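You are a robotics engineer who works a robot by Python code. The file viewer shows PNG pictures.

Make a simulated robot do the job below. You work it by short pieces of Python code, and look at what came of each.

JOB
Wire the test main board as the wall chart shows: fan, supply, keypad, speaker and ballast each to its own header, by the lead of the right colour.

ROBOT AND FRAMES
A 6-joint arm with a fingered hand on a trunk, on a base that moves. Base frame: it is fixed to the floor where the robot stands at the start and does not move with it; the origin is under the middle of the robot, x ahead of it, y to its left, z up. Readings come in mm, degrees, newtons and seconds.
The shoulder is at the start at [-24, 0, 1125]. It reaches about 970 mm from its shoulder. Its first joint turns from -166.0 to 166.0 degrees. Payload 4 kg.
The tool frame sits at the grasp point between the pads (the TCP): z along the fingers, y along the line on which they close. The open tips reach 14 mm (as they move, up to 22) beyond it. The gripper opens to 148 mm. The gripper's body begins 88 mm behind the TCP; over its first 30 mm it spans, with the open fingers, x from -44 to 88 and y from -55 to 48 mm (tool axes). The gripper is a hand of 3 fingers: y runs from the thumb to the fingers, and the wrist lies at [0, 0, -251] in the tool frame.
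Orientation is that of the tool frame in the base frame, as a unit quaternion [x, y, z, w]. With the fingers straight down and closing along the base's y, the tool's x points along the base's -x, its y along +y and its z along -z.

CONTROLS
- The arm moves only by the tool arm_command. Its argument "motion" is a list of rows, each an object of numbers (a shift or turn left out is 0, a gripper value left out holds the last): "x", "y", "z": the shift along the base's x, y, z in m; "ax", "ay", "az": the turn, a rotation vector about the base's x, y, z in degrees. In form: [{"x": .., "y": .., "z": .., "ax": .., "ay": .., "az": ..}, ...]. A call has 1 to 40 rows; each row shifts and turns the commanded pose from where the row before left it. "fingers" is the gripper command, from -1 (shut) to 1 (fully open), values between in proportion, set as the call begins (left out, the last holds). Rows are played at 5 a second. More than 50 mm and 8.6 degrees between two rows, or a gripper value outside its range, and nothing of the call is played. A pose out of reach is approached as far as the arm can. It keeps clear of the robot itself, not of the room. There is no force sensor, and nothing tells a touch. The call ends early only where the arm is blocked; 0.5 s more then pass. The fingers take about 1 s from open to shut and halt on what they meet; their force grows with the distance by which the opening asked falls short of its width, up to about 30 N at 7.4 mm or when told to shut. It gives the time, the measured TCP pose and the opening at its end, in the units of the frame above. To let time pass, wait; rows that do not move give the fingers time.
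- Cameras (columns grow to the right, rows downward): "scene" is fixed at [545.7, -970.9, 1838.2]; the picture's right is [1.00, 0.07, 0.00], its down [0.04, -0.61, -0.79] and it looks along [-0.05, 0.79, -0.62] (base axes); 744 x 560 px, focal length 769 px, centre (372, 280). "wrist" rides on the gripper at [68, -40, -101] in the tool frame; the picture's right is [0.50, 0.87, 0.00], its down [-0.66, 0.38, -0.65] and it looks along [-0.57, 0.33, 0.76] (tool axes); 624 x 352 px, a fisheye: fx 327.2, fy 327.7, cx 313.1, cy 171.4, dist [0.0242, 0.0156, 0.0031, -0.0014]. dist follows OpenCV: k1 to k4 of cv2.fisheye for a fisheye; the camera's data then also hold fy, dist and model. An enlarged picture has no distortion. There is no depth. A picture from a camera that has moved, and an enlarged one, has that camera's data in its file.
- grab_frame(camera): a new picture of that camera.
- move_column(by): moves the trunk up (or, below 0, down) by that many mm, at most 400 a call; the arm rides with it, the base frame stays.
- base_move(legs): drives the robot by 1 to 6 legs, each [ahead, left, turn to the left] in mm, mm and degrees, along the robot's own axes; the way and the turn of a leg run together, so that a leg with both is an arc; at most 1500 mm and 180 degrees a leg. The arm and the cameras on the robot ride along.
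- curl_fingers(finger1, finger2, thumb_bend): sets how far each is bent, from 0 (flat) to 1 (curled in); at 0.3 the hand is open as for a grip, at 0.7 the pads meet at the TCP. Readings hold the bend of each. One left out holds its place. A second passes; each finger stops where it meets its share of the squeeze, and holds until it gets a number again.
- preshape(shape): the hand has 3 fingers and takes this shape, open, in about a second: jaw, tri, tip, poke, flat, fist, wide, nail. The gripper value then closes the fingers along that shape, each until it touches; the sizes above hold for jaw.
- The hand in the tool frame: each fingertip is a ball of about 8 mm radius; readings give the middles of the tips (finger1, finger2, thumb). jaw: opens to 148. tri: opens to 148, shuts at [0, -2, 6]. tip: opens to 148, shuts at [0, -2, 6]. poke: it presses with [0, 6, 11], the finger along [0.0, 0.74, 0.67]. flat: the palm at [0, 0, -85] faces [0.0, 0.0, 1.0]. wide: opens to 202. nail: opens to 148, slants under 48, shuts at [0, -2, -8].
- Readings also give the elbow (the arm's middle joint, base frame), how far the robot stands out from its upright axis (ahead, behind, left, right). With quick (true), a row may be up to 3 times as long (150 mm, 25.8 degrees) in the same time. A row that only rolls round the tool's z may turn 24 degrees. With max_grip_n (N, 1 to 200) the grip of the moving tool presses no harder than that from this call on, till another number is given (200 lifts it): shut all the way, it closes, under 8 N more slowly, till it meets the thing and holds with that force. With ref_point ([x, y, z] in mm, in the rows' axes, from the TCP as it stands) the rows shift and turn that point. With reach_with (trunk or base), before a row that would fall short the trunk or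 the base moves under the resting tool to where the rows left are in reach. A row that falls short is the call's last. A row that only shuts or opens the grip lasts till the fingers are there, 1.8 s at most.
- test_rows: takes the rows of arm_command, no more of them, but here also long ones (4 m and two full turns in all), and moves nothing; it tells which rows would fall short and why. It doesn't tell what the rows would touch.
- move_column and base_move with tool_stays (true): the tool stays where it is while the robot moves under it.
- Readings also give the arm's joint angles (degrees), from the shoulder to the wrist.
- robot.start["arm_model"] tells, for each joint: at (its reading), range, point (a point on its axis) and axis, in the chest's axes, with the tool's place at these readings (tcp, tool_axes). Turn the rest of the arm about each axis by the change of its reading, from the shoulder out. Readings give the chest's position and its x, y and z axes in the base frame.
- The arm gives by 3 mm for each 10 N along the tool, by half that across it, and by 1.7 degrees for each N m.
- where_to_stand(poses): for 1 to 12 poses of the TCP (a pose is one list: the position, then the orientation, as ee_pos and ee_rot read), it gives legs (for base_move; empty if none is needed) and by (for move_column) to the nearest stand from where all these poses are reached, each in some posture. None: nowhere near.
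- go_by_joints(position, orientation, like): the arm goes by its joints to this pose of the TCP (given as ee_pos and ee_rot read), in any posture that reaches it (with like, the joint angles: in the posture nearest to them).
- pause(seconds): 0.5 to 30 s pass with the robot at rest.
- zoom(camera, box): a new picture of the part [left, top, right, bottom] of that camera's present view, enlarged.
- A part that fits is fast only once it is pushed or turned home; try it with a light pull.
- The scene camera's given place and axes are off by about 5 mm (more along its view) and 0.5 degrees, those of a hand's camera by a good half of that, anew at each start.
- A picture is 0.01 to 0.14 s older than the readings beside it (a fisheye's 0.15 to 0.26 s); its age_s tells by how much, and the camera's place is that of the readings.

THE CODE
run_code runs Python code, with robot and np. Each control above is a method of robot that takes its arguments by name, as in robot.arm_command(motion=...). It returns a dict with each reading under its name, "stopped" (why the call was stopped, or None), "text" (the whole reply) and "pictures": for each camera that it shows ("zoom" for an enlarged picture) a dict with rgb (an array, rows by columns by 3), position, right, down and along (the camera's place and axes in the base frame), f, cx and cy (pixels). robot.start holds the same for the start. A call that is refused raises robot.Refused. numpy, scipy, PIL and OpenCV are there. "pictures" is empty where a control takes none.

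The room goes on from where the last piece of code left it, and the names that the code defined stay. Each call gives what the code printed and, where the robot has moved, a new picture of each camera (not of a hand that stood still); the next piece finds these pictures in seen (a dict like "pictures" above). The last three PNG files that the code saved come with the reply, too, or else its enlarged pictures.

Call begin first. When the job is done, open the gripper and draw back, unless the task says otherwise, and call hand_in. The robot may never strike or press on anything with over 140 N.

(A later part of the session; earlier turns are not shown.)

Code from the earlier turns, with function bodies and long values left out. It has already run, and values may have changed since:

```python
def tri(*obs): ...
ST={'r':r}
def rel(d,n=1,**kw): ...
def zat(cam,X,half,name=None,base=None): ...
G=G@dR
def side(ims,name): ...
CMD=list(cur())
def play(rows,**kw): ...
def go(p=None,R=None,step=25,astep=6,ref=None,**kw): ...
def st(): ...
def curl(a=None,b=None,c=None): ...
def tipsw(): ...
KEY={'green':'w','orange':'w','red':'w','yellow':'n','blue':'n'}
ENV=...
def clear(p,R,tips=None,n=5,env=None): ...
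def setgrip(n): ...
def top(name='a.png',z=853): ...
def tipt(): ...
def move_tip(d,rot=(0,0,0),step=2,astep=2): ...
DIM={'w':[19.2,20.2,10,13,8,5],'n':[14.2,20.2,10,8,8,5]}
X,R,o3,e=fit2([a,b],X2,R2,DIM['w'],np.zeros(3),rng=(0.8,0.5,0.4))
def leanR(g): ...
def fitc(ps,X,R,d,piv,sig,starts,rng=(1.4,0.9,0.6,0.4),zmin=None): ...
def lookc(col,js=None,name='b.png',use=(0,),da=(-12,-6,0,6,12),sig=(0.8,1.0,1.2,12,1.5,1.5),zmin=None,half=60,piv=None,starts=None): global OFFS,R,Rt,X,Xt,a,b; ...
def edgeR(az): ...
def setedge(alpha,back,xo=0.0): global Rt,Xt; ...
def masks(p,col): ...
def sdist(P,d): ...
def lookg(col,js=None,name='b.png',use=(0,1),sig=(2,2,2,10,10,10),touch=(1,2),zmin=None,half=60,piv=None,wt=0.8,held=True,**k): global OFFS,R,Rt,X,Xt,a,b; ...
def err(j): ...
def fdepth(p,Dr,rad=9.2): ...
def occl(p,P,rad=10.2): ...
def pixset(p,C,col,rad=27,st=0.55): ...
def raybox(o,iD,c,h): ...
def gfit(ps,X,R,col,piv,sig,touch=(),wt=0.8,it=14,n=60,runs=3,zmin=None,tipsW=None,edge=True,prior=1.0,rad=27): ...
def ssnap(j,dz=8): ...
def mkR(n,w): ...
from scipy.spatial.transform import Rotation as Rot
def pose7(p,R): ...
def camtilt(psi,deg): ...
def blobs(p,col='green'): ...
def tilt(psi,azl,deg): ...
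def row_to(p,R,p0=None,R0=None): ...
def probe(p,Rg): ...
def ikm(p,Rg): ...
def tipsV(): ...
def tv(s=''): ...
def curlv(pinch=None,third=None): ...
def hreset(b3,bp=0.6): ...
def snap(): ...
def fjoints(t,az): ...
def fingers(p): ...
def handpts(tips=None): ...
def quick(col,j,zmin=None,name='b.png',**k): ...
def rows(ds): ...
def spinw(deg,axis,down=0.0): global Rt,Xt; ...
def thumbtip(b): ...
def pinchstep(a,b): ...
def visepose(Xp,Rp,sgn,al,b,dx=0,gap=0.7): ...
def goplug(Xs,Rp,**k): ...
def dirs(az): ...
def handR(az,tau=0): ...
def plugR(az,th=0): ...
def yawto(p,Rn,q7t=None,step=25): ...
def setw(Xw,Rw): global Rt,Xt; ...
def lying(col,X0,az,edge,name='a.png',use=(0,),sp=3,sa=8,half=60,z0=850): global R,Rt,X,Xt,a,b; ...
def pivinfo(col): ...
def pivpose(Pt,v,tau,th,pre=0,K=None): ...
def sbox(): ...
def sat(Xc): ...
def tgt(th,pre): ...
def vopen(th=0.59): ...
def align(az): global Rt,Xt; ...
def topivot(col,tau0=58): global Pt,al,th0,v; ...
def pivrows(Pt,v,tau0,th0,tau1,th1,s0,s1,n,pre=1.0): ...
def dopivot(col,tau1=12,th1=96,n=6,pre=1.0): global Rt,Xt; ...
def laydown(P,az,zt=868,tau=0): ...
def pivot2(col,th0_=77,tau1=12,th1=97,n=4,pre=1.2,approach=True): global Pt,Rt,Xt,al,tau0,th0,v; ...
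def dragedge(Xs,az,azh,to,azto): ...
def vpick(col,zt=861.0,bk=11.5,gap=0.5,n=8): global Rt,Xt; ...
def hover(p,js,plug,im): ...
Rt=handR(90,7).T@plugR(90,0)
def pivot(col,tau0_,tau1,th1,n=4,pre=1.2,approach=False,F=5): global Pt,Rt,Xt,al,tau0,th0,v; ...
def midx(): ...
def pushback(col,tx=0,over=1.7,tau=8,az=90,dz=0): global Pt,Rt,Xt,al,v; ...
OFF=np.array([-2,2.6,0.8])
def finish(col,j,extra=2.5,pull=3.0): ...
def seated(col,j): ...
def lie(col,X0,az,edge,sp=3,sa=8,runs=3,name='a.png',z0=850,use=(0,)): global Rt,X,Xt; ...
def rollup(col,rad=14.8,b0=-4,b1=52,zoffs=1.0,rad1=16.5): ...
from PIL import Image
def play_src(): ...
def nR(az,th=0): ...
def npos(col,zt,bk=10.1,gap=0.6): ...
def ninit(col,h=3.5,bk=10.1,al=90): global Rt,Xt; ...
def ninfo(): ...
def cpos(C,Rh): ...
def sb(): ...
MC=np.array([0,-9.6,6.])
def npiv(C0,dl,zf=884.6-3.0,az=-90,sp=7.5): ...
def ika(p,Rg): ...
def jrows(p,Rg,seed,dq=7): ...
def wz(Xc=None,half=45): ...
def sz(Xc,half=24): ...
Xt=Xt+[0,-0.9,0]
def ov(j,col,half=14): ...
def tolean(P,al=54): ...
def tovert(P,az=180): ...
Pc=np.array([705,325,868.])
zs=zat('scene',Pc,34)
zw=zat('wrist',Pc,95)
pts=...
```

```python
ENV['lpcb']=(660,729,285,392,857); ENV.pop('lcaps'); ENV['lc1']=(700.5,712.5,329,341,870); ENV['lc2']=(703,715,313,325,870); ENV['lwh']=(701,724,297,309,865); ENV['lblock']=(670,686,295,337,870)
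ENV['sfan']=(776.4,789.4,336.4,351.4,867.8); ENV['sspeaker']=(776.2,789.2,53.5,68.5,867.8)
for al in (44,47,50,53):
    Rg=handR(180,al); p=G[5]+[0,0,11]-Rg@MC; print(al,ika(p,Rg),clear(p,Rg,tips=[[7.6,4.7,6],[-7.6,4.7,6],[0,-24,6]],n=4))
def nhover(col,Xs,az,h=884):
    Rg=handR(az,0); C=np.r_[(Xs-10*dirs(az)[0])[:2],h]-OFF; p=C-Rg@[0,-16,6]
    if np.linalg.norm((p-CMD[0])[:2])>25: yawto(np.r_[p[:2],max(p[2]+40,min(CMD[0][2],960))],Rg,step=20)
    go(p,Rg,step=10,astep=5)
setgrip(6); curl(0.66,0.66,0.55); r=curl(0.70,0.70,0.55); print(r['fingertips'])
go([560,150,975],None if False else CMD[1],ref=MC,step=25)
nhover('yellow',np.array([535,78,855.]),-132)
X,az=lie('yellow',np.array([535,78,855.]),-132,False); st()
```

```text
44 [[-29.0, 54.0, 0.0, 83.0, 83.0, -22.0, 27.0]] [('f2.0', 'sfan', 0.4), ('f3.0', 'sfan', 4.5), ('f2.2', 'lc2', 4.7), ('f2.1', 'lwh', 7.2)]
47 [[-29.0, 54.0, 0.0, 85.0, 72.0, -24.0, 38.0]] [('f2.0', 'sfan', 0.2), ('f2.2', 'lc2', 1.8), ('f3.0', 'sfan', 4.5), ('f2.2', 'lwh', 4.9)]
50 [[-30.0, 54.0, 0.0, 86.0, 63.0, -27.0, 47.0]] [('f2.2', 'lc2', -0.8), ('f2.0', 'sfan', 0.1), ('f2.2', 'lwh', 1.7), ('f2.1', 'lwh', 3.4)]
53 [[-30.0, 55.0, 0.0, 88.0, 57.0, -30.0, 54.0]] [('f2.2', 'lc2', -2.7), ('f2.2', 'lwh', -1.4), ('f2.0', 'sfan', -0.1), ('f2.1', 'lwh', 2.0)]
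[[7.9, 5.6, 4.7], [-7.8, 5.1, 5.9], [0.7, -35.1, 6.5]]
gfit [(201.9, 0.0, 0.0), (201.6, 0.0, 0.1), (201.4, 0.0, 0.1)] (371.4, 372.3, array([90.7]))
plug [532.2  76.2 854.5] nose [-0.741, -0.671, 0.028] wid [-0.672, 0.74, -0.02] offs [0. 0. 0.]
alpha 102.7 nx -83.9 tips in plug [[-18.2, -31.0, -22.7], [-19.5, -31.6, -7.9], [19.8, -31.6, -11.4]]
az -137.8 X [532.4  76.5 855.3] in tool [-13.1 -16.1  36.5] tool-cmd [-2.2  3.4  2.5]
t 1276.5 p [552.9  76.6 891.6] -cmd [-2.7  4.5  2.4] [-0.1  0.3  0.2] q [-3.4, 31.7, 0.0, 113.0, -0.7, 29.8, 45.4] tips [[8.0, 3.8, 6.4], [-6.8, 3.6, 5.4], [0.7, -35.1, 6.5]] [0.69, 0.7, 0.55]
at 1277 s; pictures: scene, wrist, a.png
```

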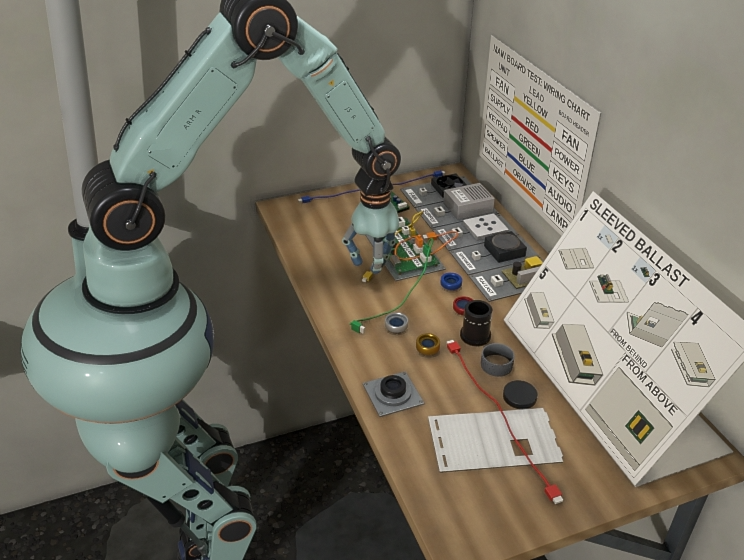

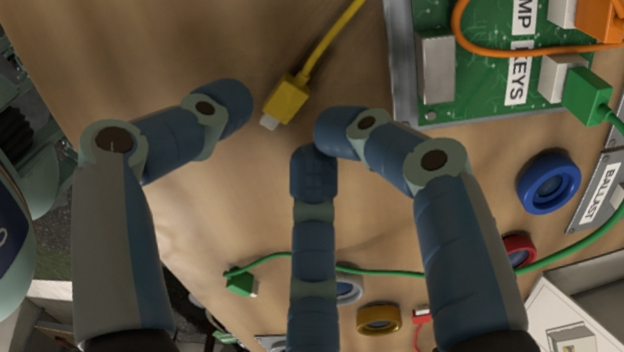

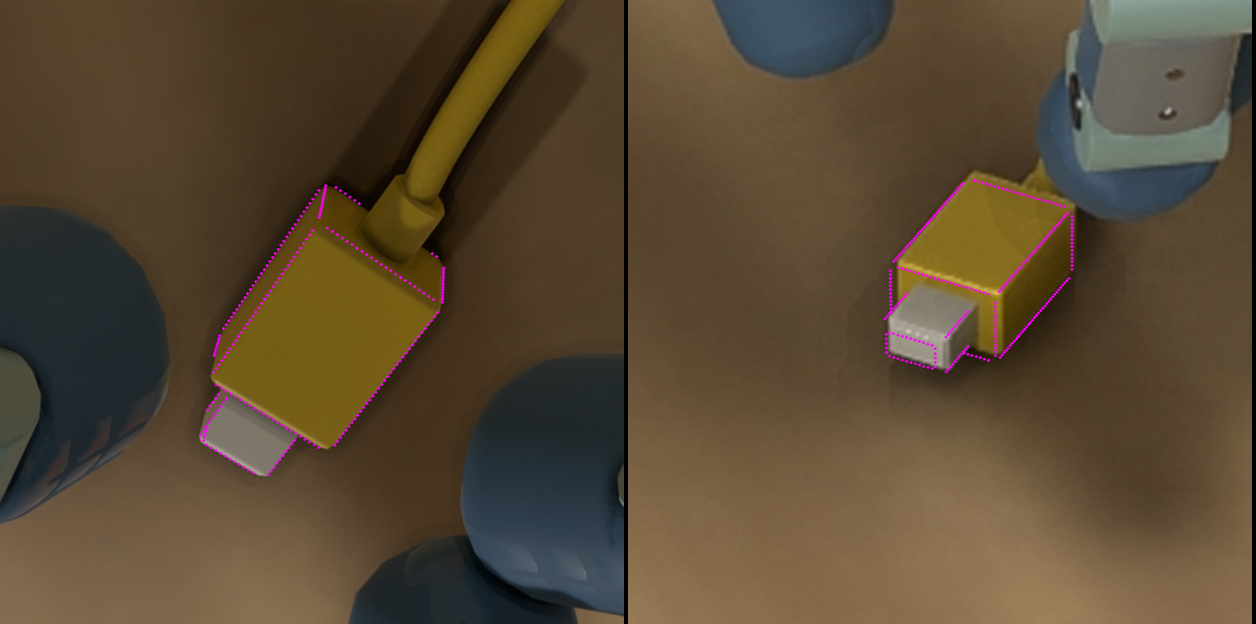

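```python
def ndown(col,az,zt=858.2,bk=11.3):
    global Xt,Rt
    hw=DIM[KEY[col]][0]/2; Xw=CMD[0]+CMD[1]@Xt; Rw=CMD[1]@Rt; az=np.degrees(np.arctan2(Rw[1,2],Rw[0,2])); Rg=handR(az,0)
    C=Xw-bk*Rw[:,2]; C[2]=zt; m=np.array([0,4.7-8.5-hw-1.5,6])
    go(C+[0,0,14],Rg,ref=m,step=6); curl(None,None,0.595 if hw<8 else 0.567)
    go(C,Rg,ref=m,step=4); Xt,Rt=(Xw-CMD[0])@CMD[1],CMD[1].T@Rw; print(ST['r']['fingertips'],tipsw()[:,2]); return C
def nclose(col,C,F=6):
    hw=DIM[KEY[col]][0]/2; ims=[sat(C+OFF),snap()]
    rel(-CMD[1][:,1]*1.0); setgrip(F); r=curl(0.70,0.70,0.75); print(r['fingertips'],r['bend'],'want thumb y',4.7-14-2*hw)
    ims+=[sat(C+OFF),snap()]; side(ims,'a.png')
C=ndown('yellow',az); nclose('yellow',C)
```

```text
[[8.0, 3.8, 6.4], [-6.8, 3.6, 5.4], [0.7, -28.2, 6.5]] [860.6 861.6 860.6]
[[7.9, 5.0, 6.5], [-7.2, 4.4, 5.5], [0.5, -22.4, 8.1]] [0.69, 0.7, 0.64] want thumb y -23.5
at 1281 s; pictures: scene, wrist, a.png
```

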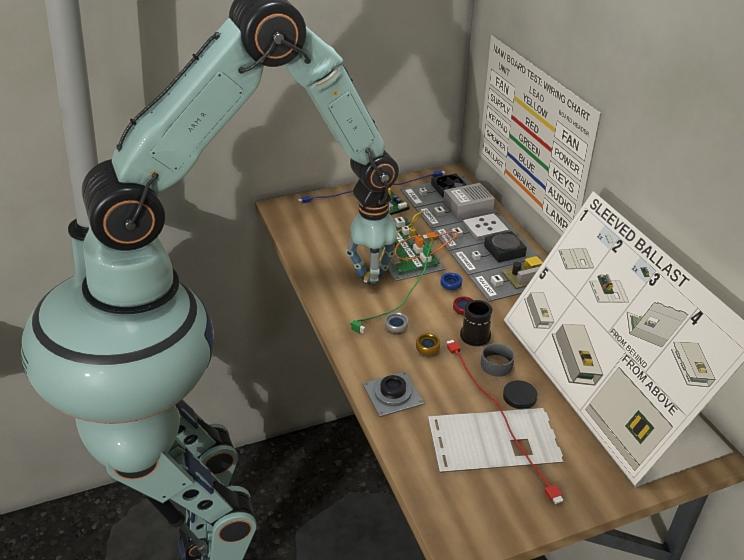

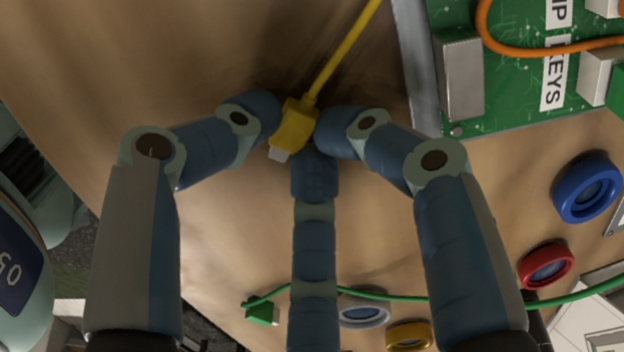

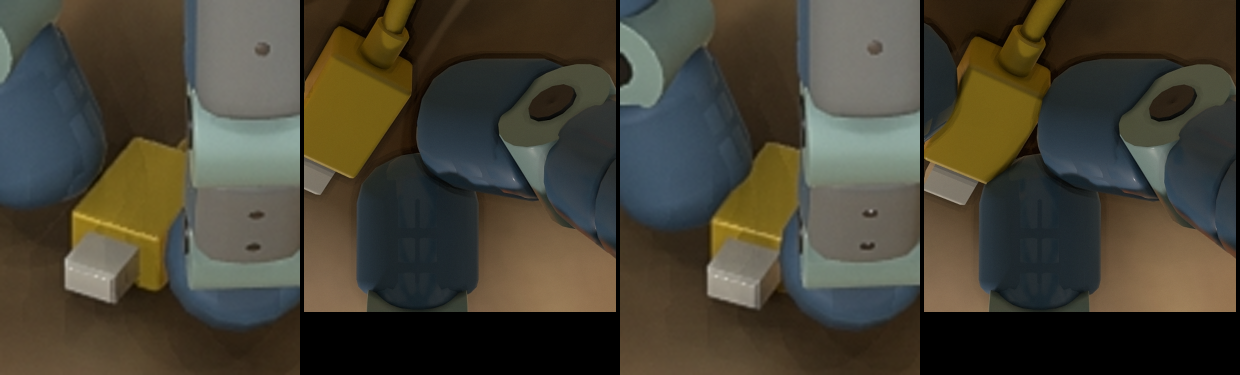

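```python
def tobox(col,via=None):
    global Xt,Rt
    rel([0,0,8],2); rel([0,0,32],3); ninit(col,h=5.5,bk=11.3)
    if via is not None:
        for P,a_ in via: go(P,handR(a_,0),ref=MC,step=15,astep=7)
    Cc=Xt-10.1*Rt[:,2]; go([608,95.5,905],handR(-90,0),ref=Cc,step=15,astep=7); go([608,95.5,890],handR(-90,0),ref=Cc,step=8)
    lookg(col,sig=(1.2,1.5,2,4,4,4),runs=2); ninfo(); st()
tobox('yellow')
```

```text
gfit [(265.1, 0.0, 0.0), (264.9, 0.0, 0.2)] (510.7, 492.8, array([51.6, 66. ]))
plug [605.1  88.4 892.8] nose [0.033, -0.996, 0.079] wid [-0.999, -0.034, -0.016] offs [0.5 0.1 0.4]
alpha -159.1 nx -85.1 tips in plug [[-16.2, -7.0, -17.8], [-14.4, -6.3, -3.1], [11.4, -5.4, -11.4]]
tips in plug (nominal) [[-15.9, -7.5, -17.5], [-15.4, -6.3, -2.4], [11.4, -7.0, -10.8]] alpha 94.6 x in tool [-0. -1.  0.]
t 1285.8 p [616.   99.8 904.7] -cmd [-1.6  3.1  3.2] [0.1 0.2 0.2] q [-5.6, 36.3, 0.0, 99.2, -0.8, 38.8, 5.7] tips [[7.9, 5.0, 6.5], [-6.9, 3.7, 6.1], [0.5, -22.4, 8.1]] [0.69, 0.7, 0.64]
at 1286 s; pictures: scene, wrist, b.png
```

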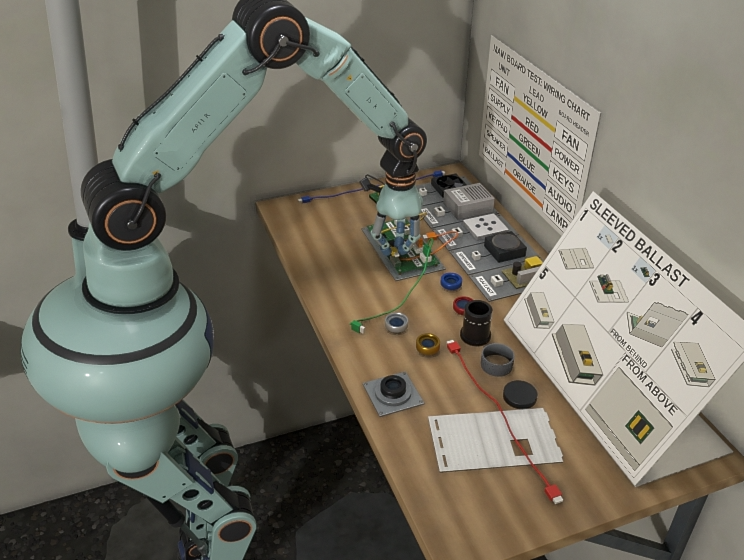

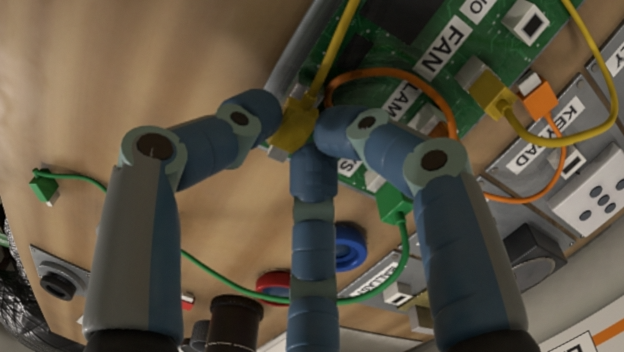

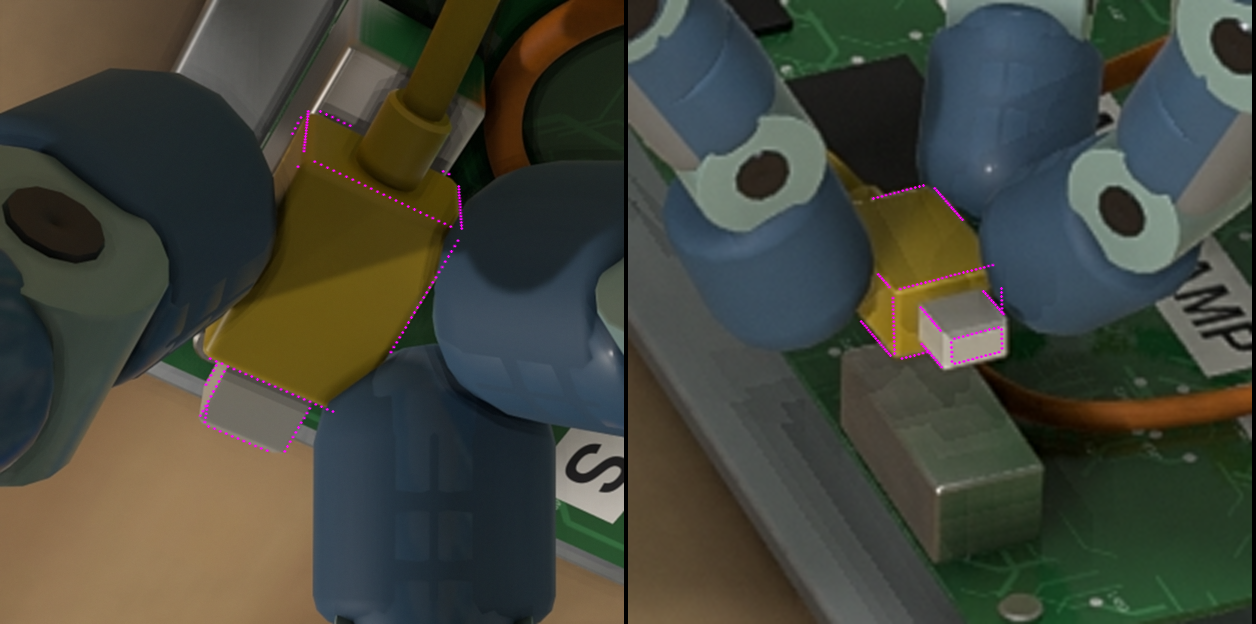

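```python
def bpivot(col,dl=40,zend=878.4,D=606.9,L=95.8):
    global Xt,Rt
    Cc=X-10.1*R[:,2]; rel([D-Cc[0],L-Cc[1],-4],2); mc=np.array([0,-2.5-DIM[KEY[col]][0]/2,6.]); C0=CMD[0]+CMD[1]@mc; print(C0)
    zf=zend+7.5*np.sin(np.radians(dl)); ims=[]
    for d_ in (0,dl/2,dl):
        go([C0[0],C0[1],zf-7.5*np.sin(np.radians(d_))-(0.7 if d_==0 else 0)],handR(-90,-d_),ref=mc,step=3,astep=5); ims+=[sb()]
    side(ims,'a.png'); ninit(col,h=0.5,al=90-dl,bk=11); lookg(col,sig=(1.2,1.5,2,5,4,4),runs=2); ninfo(); st()
bpivot('yellow',40,878.6)
```

```text
[610.1  94.  891.5]
gfit [(239.0, 0.0, 0.0), (236.3, 0.4, 0.9)] (450.7, 430.2, array([39.8, 70.8]))
plug [607.9  83.7 880.3] nose [0.093, -0.996, 0.0] wid [-0.996, -0.093, 0.003] offs [0.5 0.1 0.4]
alpha -8.1 nx -49.5 tips in plug [[-16.0, 1.3, -16.8], [-14.0, -7.5, -4.9], [11.5, -0.2, -12.2]]
tips in plug (nominal) [[-16.1, 2.9, -16.5], [-15.1, -7.0, -4.9], [11.4, -1.8, -12.9]] alpha 49.8 x in tool [-0.1 -1.   0.1]
t 1290.7 p [616.8  99.2 886.5] -cmd [-2.9  1.3  3.3] [-0.3  0.3  0.1] q [-22.1, 49.9, 0.0, 88.0, -44.7, 63.3, 52.1] tips [[6.8, 4.6, 4.6], [-8.0, 3.6, 5.7], [0.5, -22.4, 8.1]] [0.71, 0.69, 0.64]
at 1291 s; pictures: scene, wrist, a.png, b.png
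```

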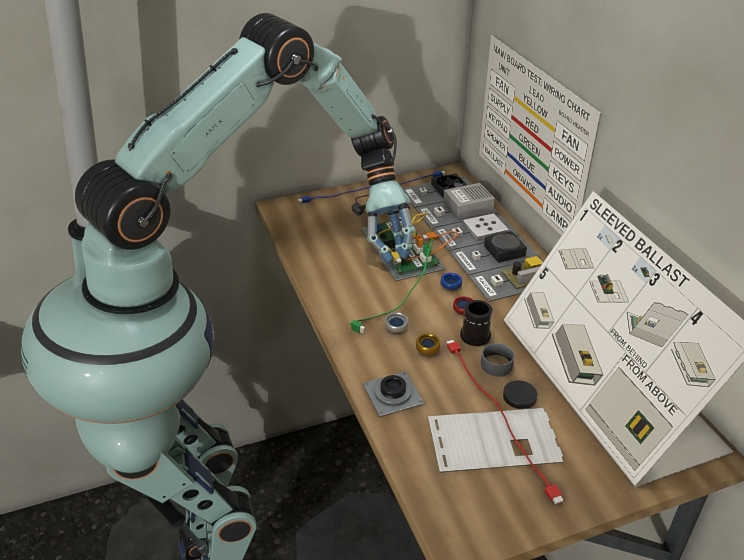

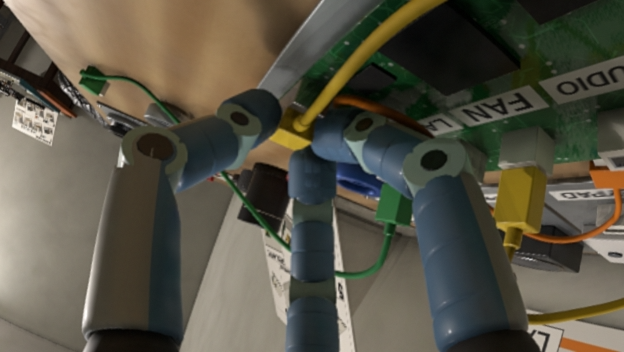

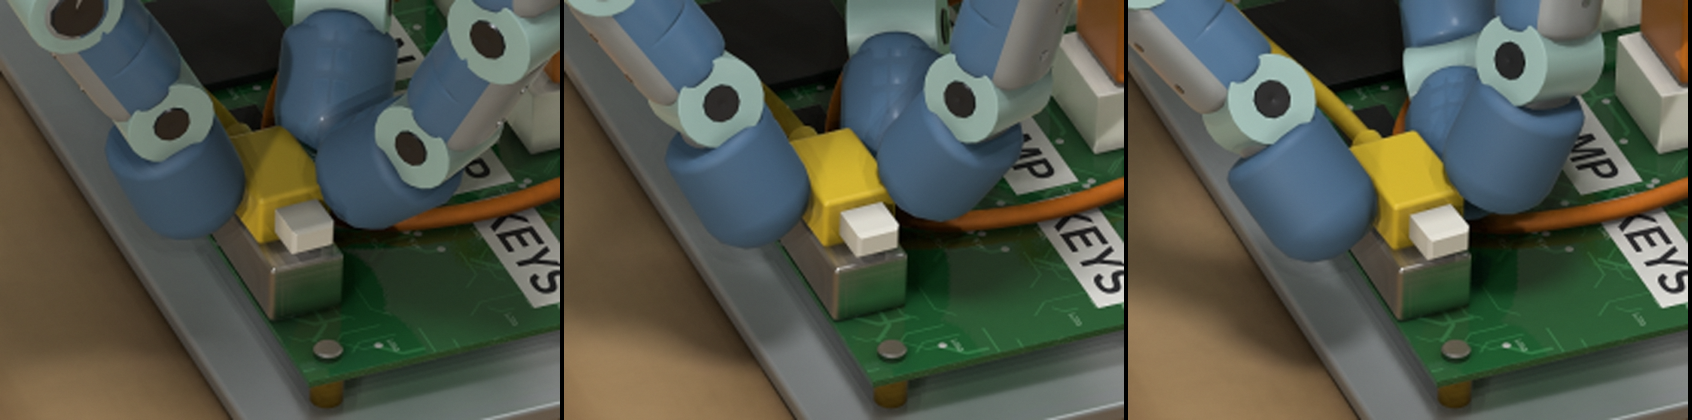

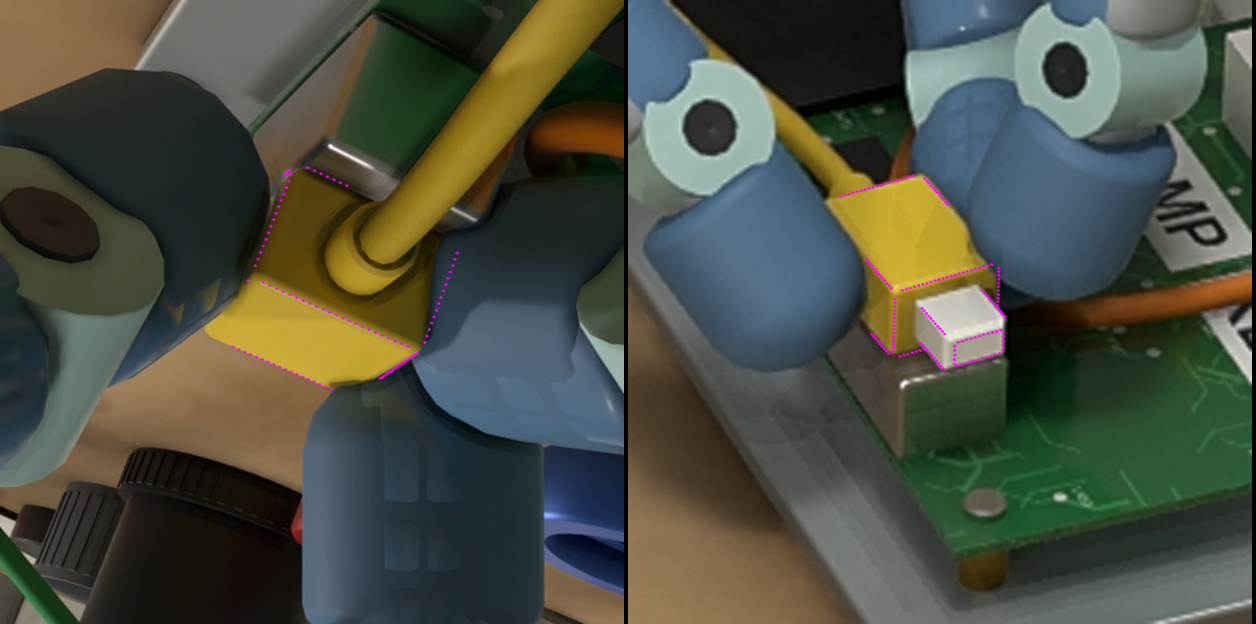

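```python
C0=CMD[0]+CMD[1]@MC
go([C0[0],C0[1],877.6],handR(-90,-32),ref=MC,astep=4); go([C0[0],C0[1],876.2],handR(-90,-32),ref=MC); ims=[sb()]
ninit('yellow',h=-0.5,al=58,bk=11); lookg('yellow',sig=(1.2,1.5,2,5,4,4),runs=2); ninfo()
rel([0,0,16],4); ims+=[sb()]; side(ims,'a.png'); lookg('yellow',sig=(1.2,1.5,2,5,4,4),runs=2); ninfo(); st()
```

```text
gfit [(266.4, 0.0, 0.0), (265.1, 0.5, 1.9)] (479.6, 474.5, array([51.7, 72.6]))
plug [608.1  84.4 880.3] nose [0.064, -0.998, 0.022] wid [-0.998, -0.064, -0.01] offs [ 0.1 -0.1 -0.1]
alpha -6.9 nx -59.0 tips in plug [[-15.1, 4.3, -16.8], [-14.9, -3.7, -5.2], [11.6, 1.8, -12.8]]
tips in plug (nominal) [[-15.9, 4.1, -18.3], [-15.2, -3.6, -5.3], [11.5, 0.2, -13.2]] alpha 59.2 x in tool [-0.  -1.   0.1]
gfit [(265.4, 0.0, 0.0), (265.0, 0.1, 0.1)] (483.0, 464.0, array([48.4, 78.4]))
plug [606.9  84.3 895.4] nose [0.045, -0.999, -0.026] wid [-0.997, -0.043, -0.064] offs [ 0.5 -0.1  0.1]
alpha -4.4 nx -56.5 tips in plug [[-15.0, 5.5, -16.3], [-15.5, -3.0, -5.2], [11.4, 1.4, -12.0]]
tips in plug (nominal) [[-15.7, 5.5, -17.9], [-15.8, -2.9, -5.3], [11.3, -0.2, -12.5]] alpha 56.5 x in tool [ 0.  -1.   0.1]
t 1293.4 p [617.  100.2 900.2] -cmd [-2.8  3.   2.9] [-0.   0.4  0.1] q [-19.4, 44.7, 0.0, 91.6, -39.1, 57.1, 46.1] tips [[6.3, 4.0, 7.0], [-7.7, 4.4, 6.0], [0.5, -22.4, 8.1]] [0.7, 0.69, 0.64]
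at 1294 s; pictures: scene, wrist, a.png, b.png
```

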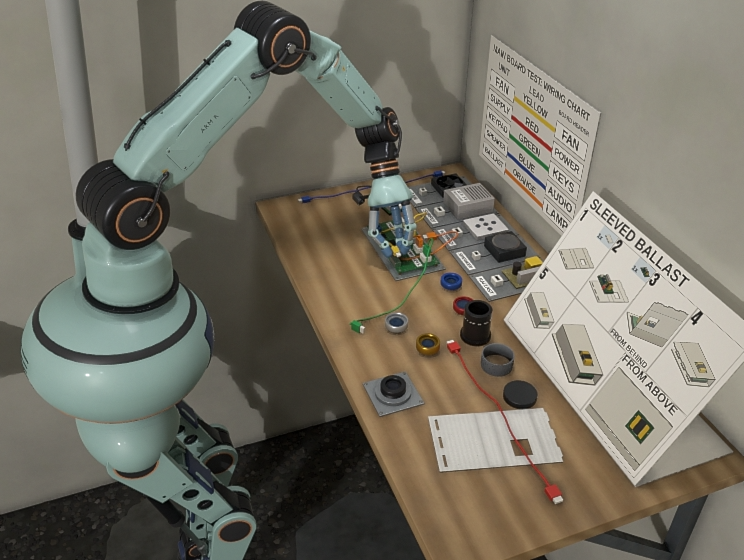

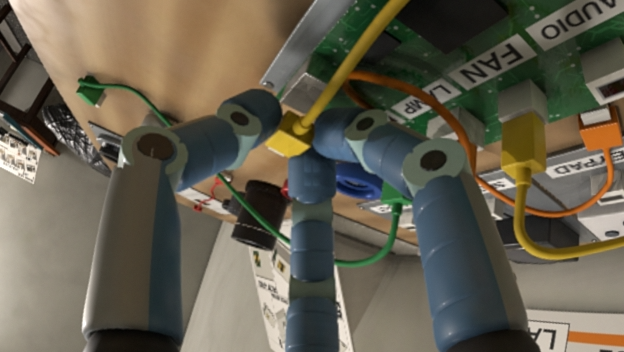

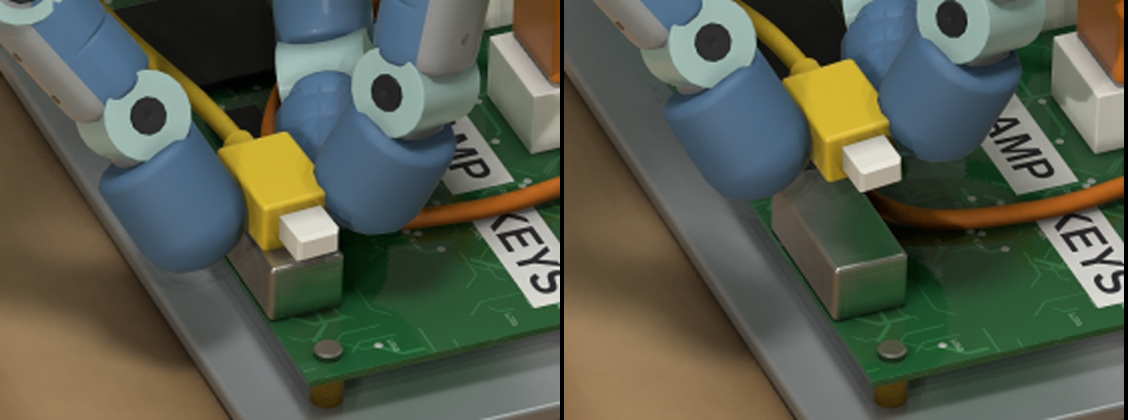

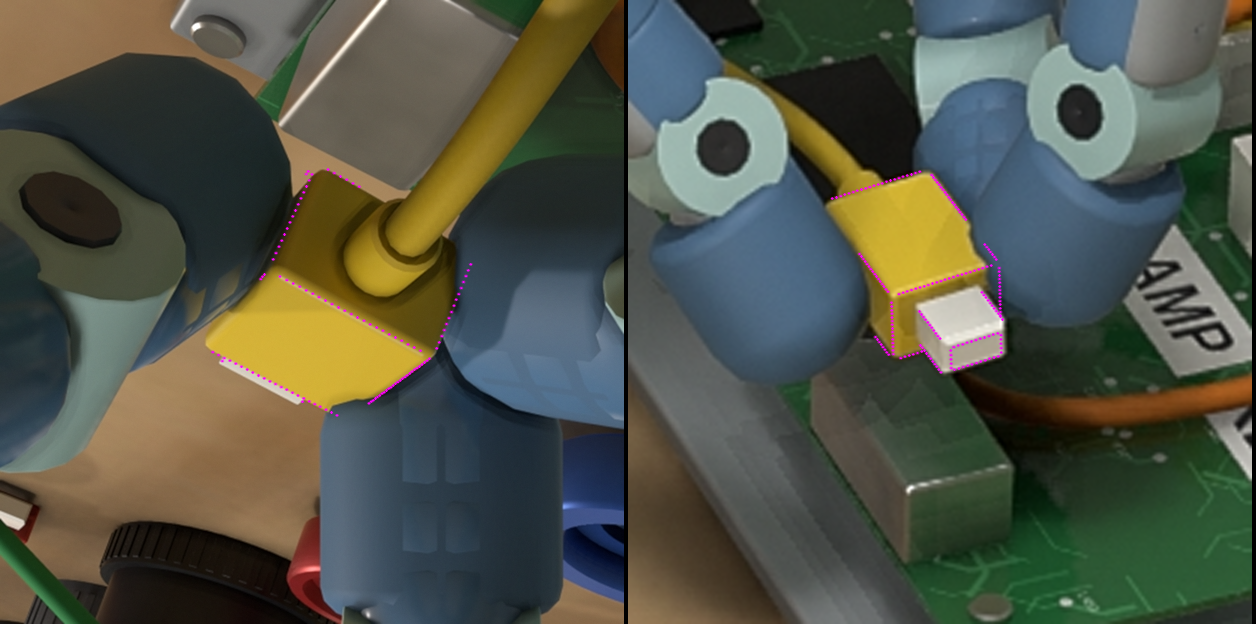

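```python
rel([0,0,40],3); go([610,150,965],handR(-110,0),ref=MC,step=20,astep=7); go([660,250,975],handR(-180,0),ref=MC,step=20,astep=7)
def tolean(P,al=54,seed=(-20,45,0,100,35,-32,70)):
    Rg=handR(180,al); r=play(jrows(np.array(P,float)-Rg@MC,Rg,seed)); print(r['stopped'])
tolean([730,300,965],52)
lookg('yellow',sig=(1.2,1.5,2,5,4,4),runs=2); ninfo(); st()
z=zat('scene',np.array([730,270,900.]),70,'a.png')
```

```text
[-19.  39.   0.  80.  -2.  56. 110.] [-29.  38.   0. 106.  55. -30.  55.] 16 path [[665.0, 263.0, 974.0], [681.0, 319.0, 962.0], [700.0, 352.0, 961.0], [718.0, 357.0, 963.0], [729.0, 335.0, 965.0], [725.0, 290.0, 969.0]]
None
gfit [(171.4, 0.0, 0.0), (171.2, 0.1, 0.3)] (329.9, 321.6, array([47.2, 28.1]))
plug [727.3 304.4 954.8] nose [-0.16, -0.008, -0.987] wid [0.093, 0.995, -0.023] offs [-0.2  0.1 -0.1]
alpha -0.2 nx -61.0 tips in plug [[-14.8, 4.9, -17.9], [-14.3, -3.0, -5.8], [11.3, 0.4, -12.3]]
tips in plug (nominal) [[-15.5, 4.7, -19.5], [-16.2, -2.7, -6.2], [11.2, -1.2, -12.7]] alpha 61.0 x in tool [ 0.1 -1.   0.1]
t 1302.8 p [723.7 293.2 970.7] -cmd [-1.5  2.8  2. ] [-0.4  0.2  0.1] q [-29.5, 37.5, 0.0, 105.4, 57.3, -29.4, 52.6] tips [[6.3, 4.0, 7.0], [-8.1, 2.8, 6.1], [0.5, -22.4, 8.1]] [0.7, 0.69, 0.64]
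at 1303 s; pictures: scene, wrist, b.png, a.png
```

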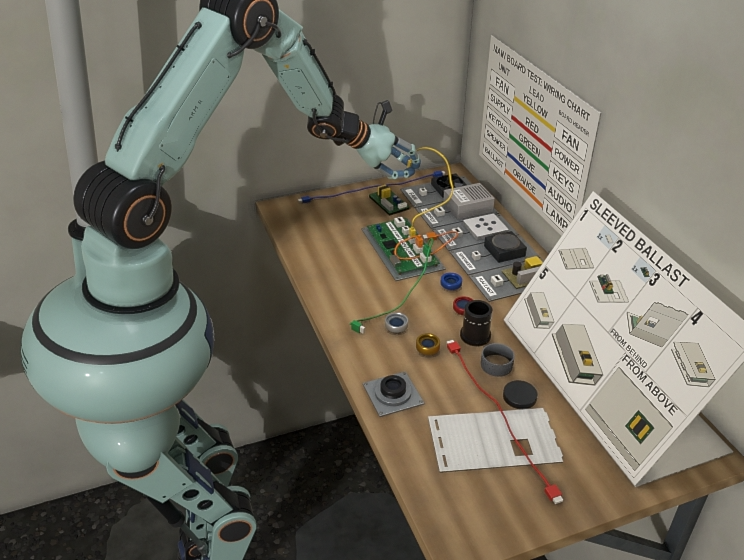

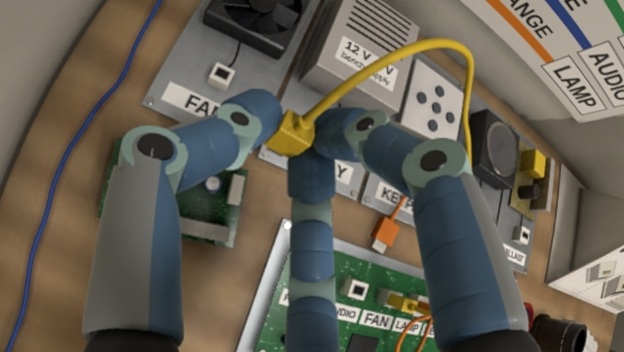

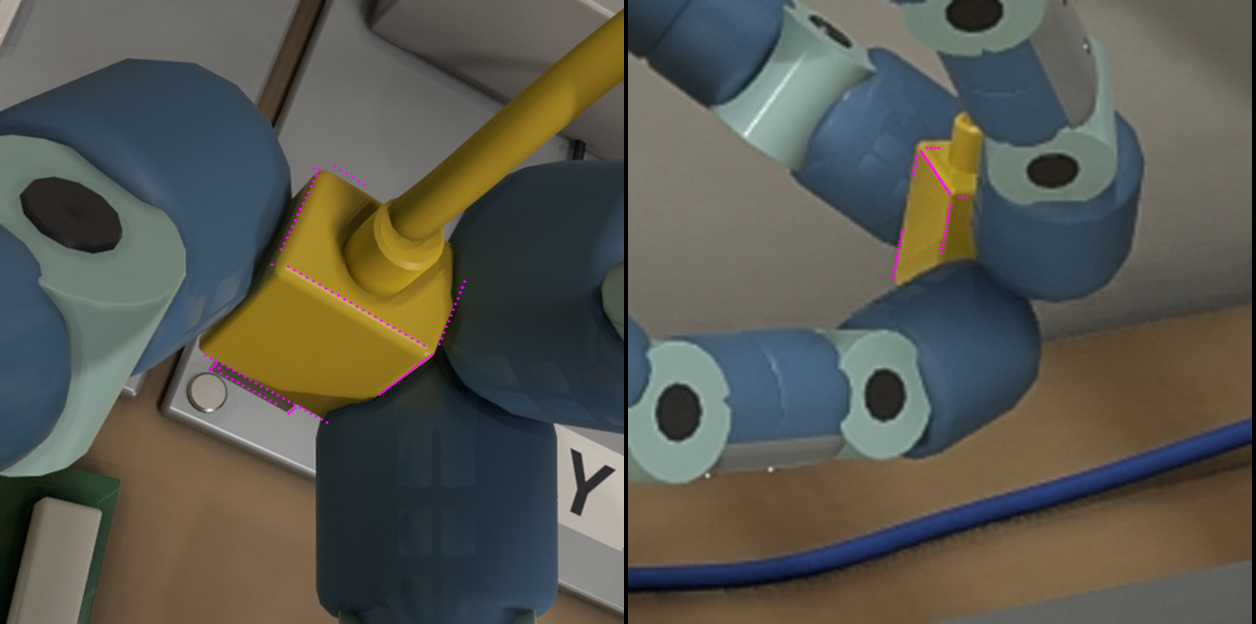

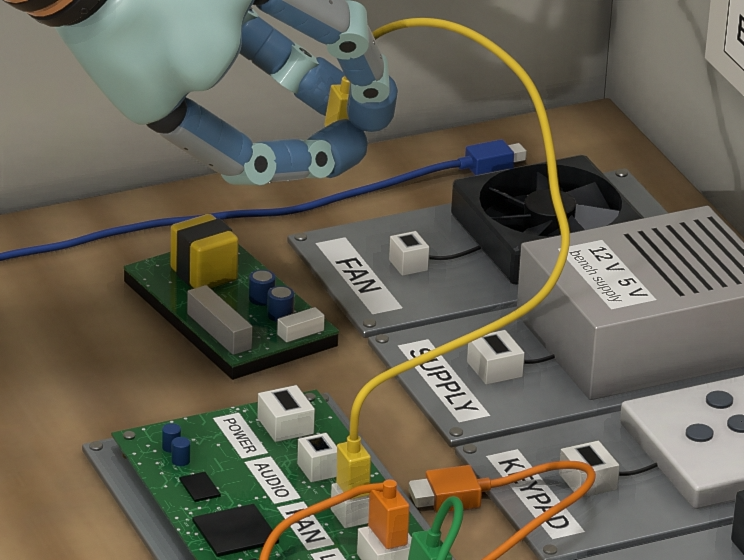

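```python
def tipto(P,Rg=None,step=10):
    go(np.array(P,float)-OFF,CMD[1] if Rg is None else Rg,ref=tipt(),step=step,astep=4)
OFF=np.array([-1.6,2.8,2.4])
tipto([795.5,344,905],handR(180,49),15); tipto([795.5,344,878])
lookg('yellow',js=[5],sig=(1.2,1.2,1.5,4,4,4),runs=2); ninfo(); st()
side([sz([760,335,880],36)],'a.png')
```

```text
camfix [ 0.1 -1.   0.6] 165.4
gfit [(181.0, 0.0, 0.0), (179.8, 0.0, 0.1)] (359.6, 353.0, array([47.6, 27.7]))
plug [796.6 343.5 887.7] nose [-0.201, 0.012, -0.98] wid [0.085, 0.996, -0.005] offs [-0.1  0.2  0.2]
alpha 1.7 nx -60.6 tips in plug [[-14.7, 4.8, -18.2], [-14.4, -3.1, -6.1], [11.3, 0.6, -12.2]]
tip-slot [12.1 -0.3 12. ] shoulder [13.7 -0.4 19.8] rot err [ 0.2 11.6 -4.9]
tips in plug (nominal) [[-15.4, 4.6, -19.8], [-16.3, -2.8, -6.6], [11.2, -1.0, -12.6]] alpha 60.6 x in tool [ 0.1 -1.   0.1]
t 1305.6 p [794.5 334.3 903.3] -cmd [-1.9  4.3  3.2] [-0.1 -0.   0.3] q [-28.9, 53.2, 0.0, 83.2, 72.1, -24.1, 36.5] tips [[6.3, 4.0, 7.0], [-8.1, 2.8, 6.1], [0.5, -22.4, 8.1]] [0.7, 0.69, 0.64]
at 1306 s; pictures: scene, wrist, b.png, a.png
```

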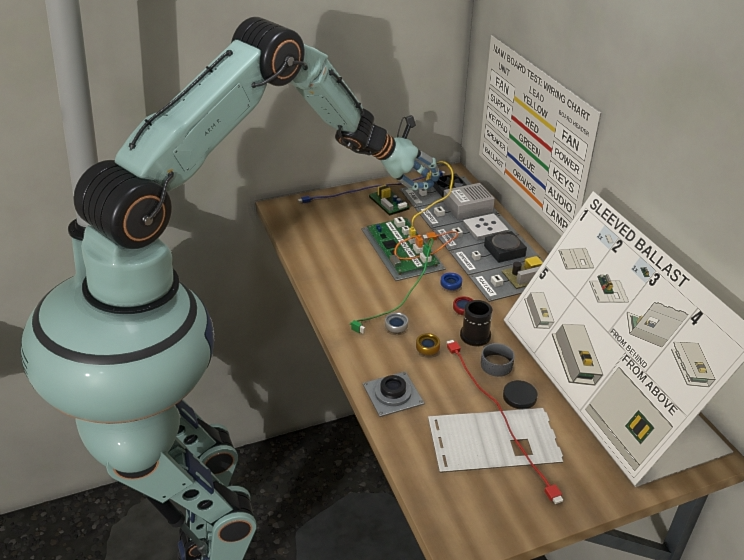

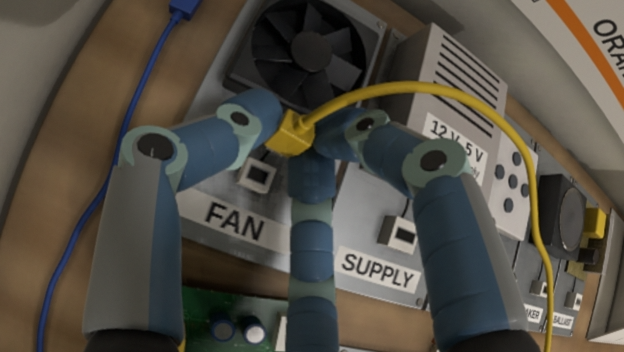

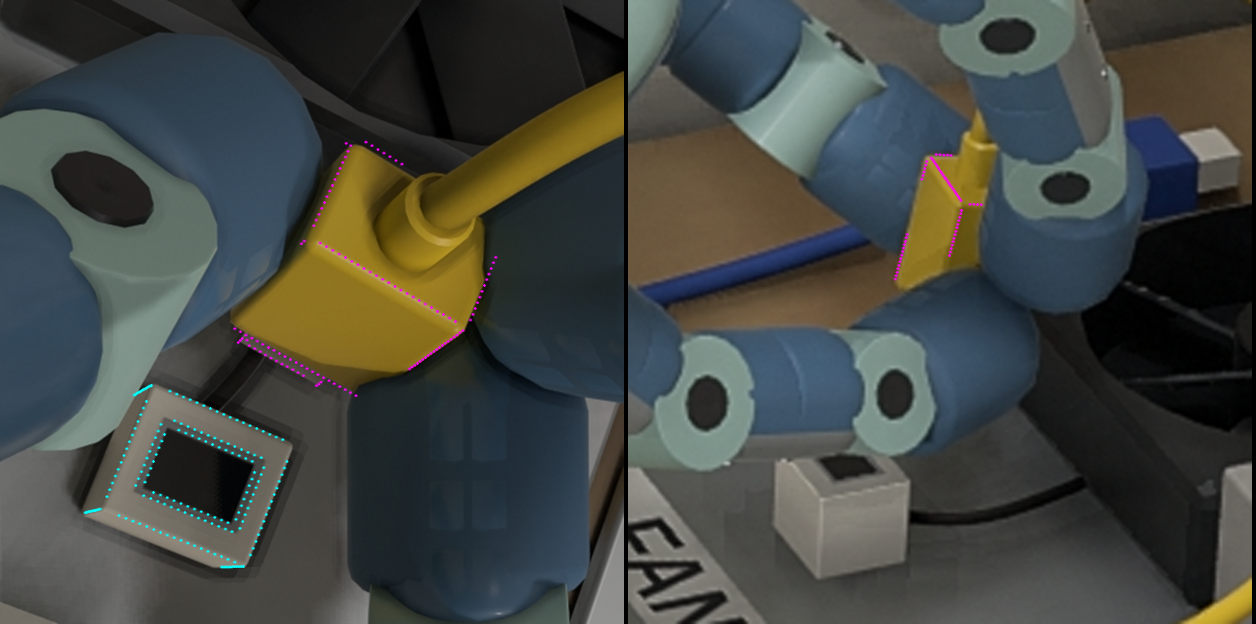

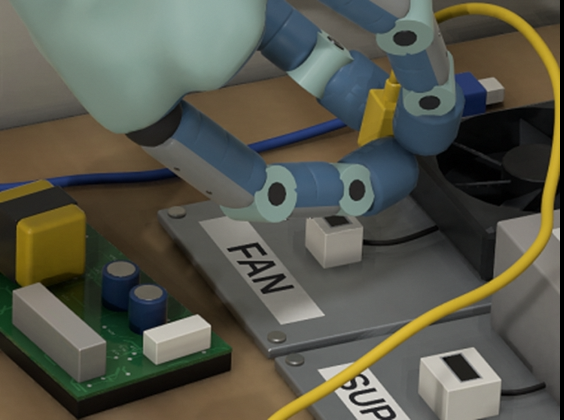

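```python
def wallpiv(col,j,pull):
    global Xt,Rt
    e,re=err(j); hd=9 if KEY[col]=='w' else 6.5
    move_tip([hd+5.5-e[0],-e[1],0],step=4); move_tip([0,0,-3.5-e[2]],step=5); ims=[wz()]
    rel([-pull,0,0],4); ims+=[wz(),sz(G[j]+[0,0,10])]
    rel([4,0,0],2); rel([0,0,10],2); side(ims,'a.png')
    da=np.radians((pull-5.7)/26*0.95); f1=np.array([7.6,Xt[1],6]); Q=Rot.from_rotvec([0,da,0]).as_matrix(); Xt=f1+Q@(Xt-f1); Rt=Q@Rt
    lookg(col,js=[j],sig=(1.2,1.2,1.5,4,4,4),runs=3); ninfo(); st()
wallpiv('yellow',5,10.5)
```

```text
camfix [ 1.1 -0.2  0.3] 123.9
gfit [(118.6, 0.0, 0.0), (117.6, 0.6, 0.5), (113.1, 0.9, 2.7)] (185.6, 178.0, array([42.4, 24. ]))
plug [796.6 343.4 881.4] nose [0.197, -0.008, -0.98] wid [0.02, 1.0, -0.004] offs [-0.1 -0.  -0.1]
alpha -0.6 nx -37.7 tips in plug [[-14.4, 5.9, -19.2], [-15.0, -6.1, -9.7], [11.2, 1.0, -11.4]]
tip-slot [15.3 -0.6  5.7] shoulder [13.7 -0.5 13.6] rot err [ -0.3 -11.4  -1.1]
tips in plug (nominal) [[-15.1, 5.7, -19.0], [-15.3, -6.4, -9.7], [11.1, -0.7, -14.2]] alpha 37.7 x in tool [ 0. -1.  0.]
t 1310.3 p [787.1 333.4 899.1] -cmd [-2.7  3.   4.6] [-0.1 -0.   0.3] q [-29.1, 53.2, 0.0, 84.4, 70.0, -24.6, 39.0] tips [[7.9, 4.0, 6.0], [-7.4, 4.4, 6.2], [-0.4, -21.6, 9.7]] [0.7, 0.69, 0.65]
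at 1310 s; pictures: scene, wrist, a.png, b.png
```

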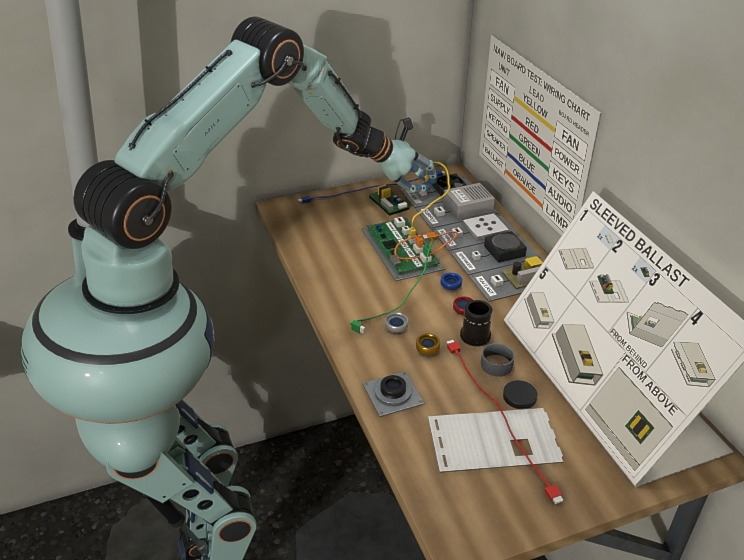

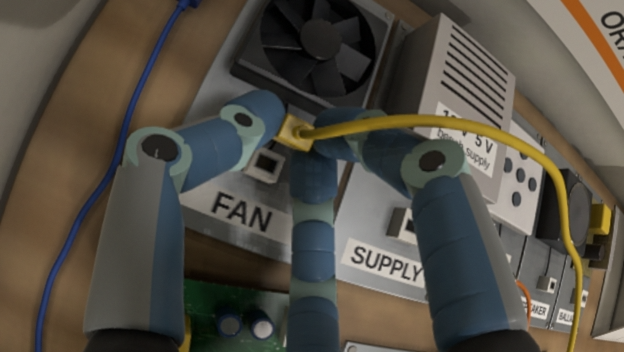

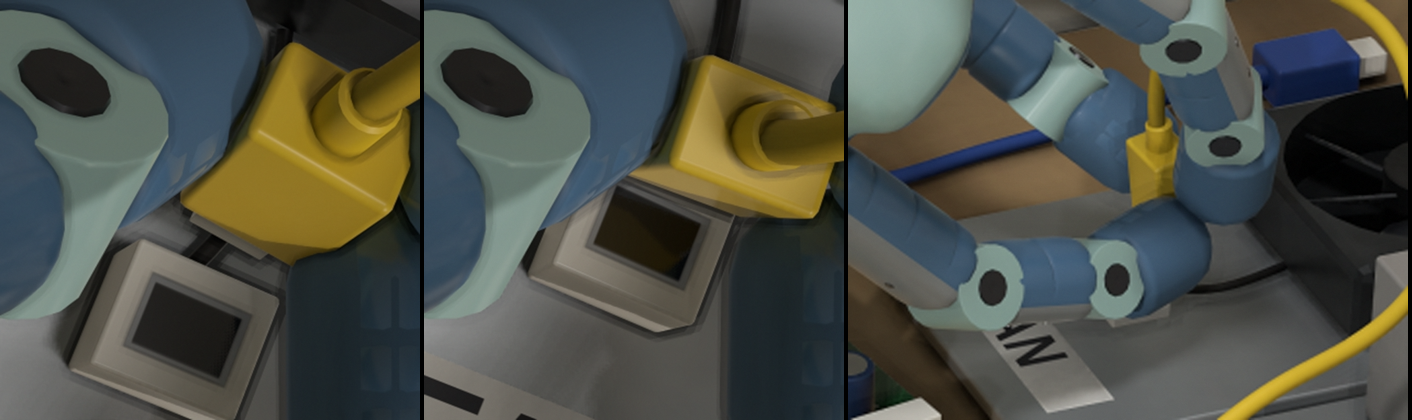

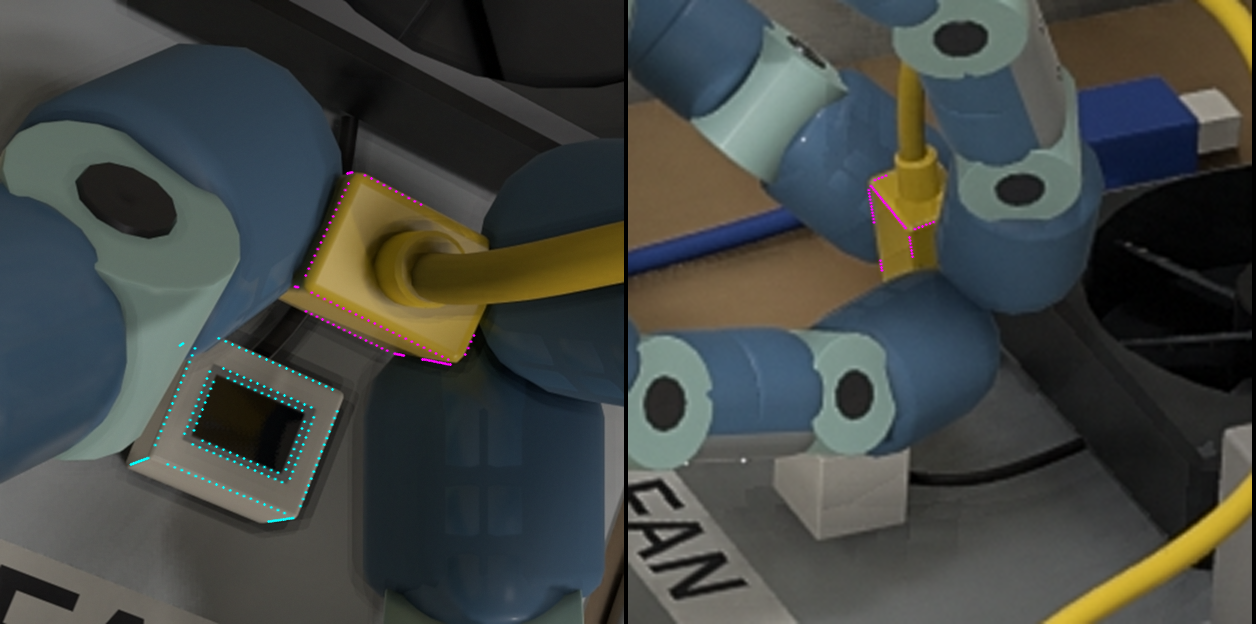

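```python
e,re=err(5)
pt=CMD[0]+OFF+[-11.8-e[0],-e[1],-3.2-e[2]]; print(clear(pt,CMD[1],n=4))
move_tip([-11.8-e[0],-e[1],0],step=6); move_tip([0,0,-3.2-e[2]],step=4); ims=[sz(G[5]+[0,0,10])]
rel([5.6,0,0],3); ims+=[wz(),sz(G[5]+[0,0,10])]
rel([-3,0,0],2); rel([0,0,9.5],2); side(ims,'a.png')
t0=np.array([0,Xt[1],6.]); Q=Rot.from_rotvec([0,np.radians(-8),0]).as_matrix(); Xt=t0+Q@(Xt-t0); Rt=Q@Rt
move_tip([9,0,0],step=5)
lookg('yellow',js=[5],sig=(1.2,1.2,1.5,4,4,4),runs=3); ninfo(); st()
```

```text
[('f2.1', 'lc2', 0.0), ('f2.2', 'lc2', 3.2), ('f2.1', 'lwh', 4.6), ('f3.0', 'sfan', 7.8)]
camfix [-0.2 -0.2  0. ] 12.0
gfit [(127.2, 0.0, 0.0), (122.5, 0.6, 2.0), (122.3, 0.5, 1.9)] (215.6, 209.6, array([37.6, 27. ]))
plug [779.6 342.2 880. ] nose [0.116, -0.011, -0.993] wid [0.04, 0.999, -0.006] offs [-0.3  0.1 -0.1]
alpha -0.7 nx -42.4 tips in plug [[-13.8, 5.4, -18.8], [-14.5, -5.7, -8.3], [11.7, 0.7, -10.7]]
tip-slot [-2.4 -1.8  4.3] shoulder [-3.3 -1.8 12.2] rot err [-0.5 -6.7 -2.2]
tips in plug (nominal) [[-14.5, 5.2, -18.6], [-14.9, -6.0, -8.3], [11.6, -1.2, -13.3]] alpha 42.4 x in tool [ 0. -1.  0.]
t 1315.5 p [772.2 333.4 897. ] -cmd [-2.3  2.5  1.8] [-0.1 -0.1  0.2] q [-29.9, 51.9, 0.0, 87.9, 66.8, -25.9, 43.2] tips [[7.9, 4.0, 6.0], [-7.4, 4.4, 6.2], [-0.4, -21.6, 9.7]] [0.7, 0.69, 0.65]
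at 1316 s; pictures: scene, wrist, a.png, b.png
```

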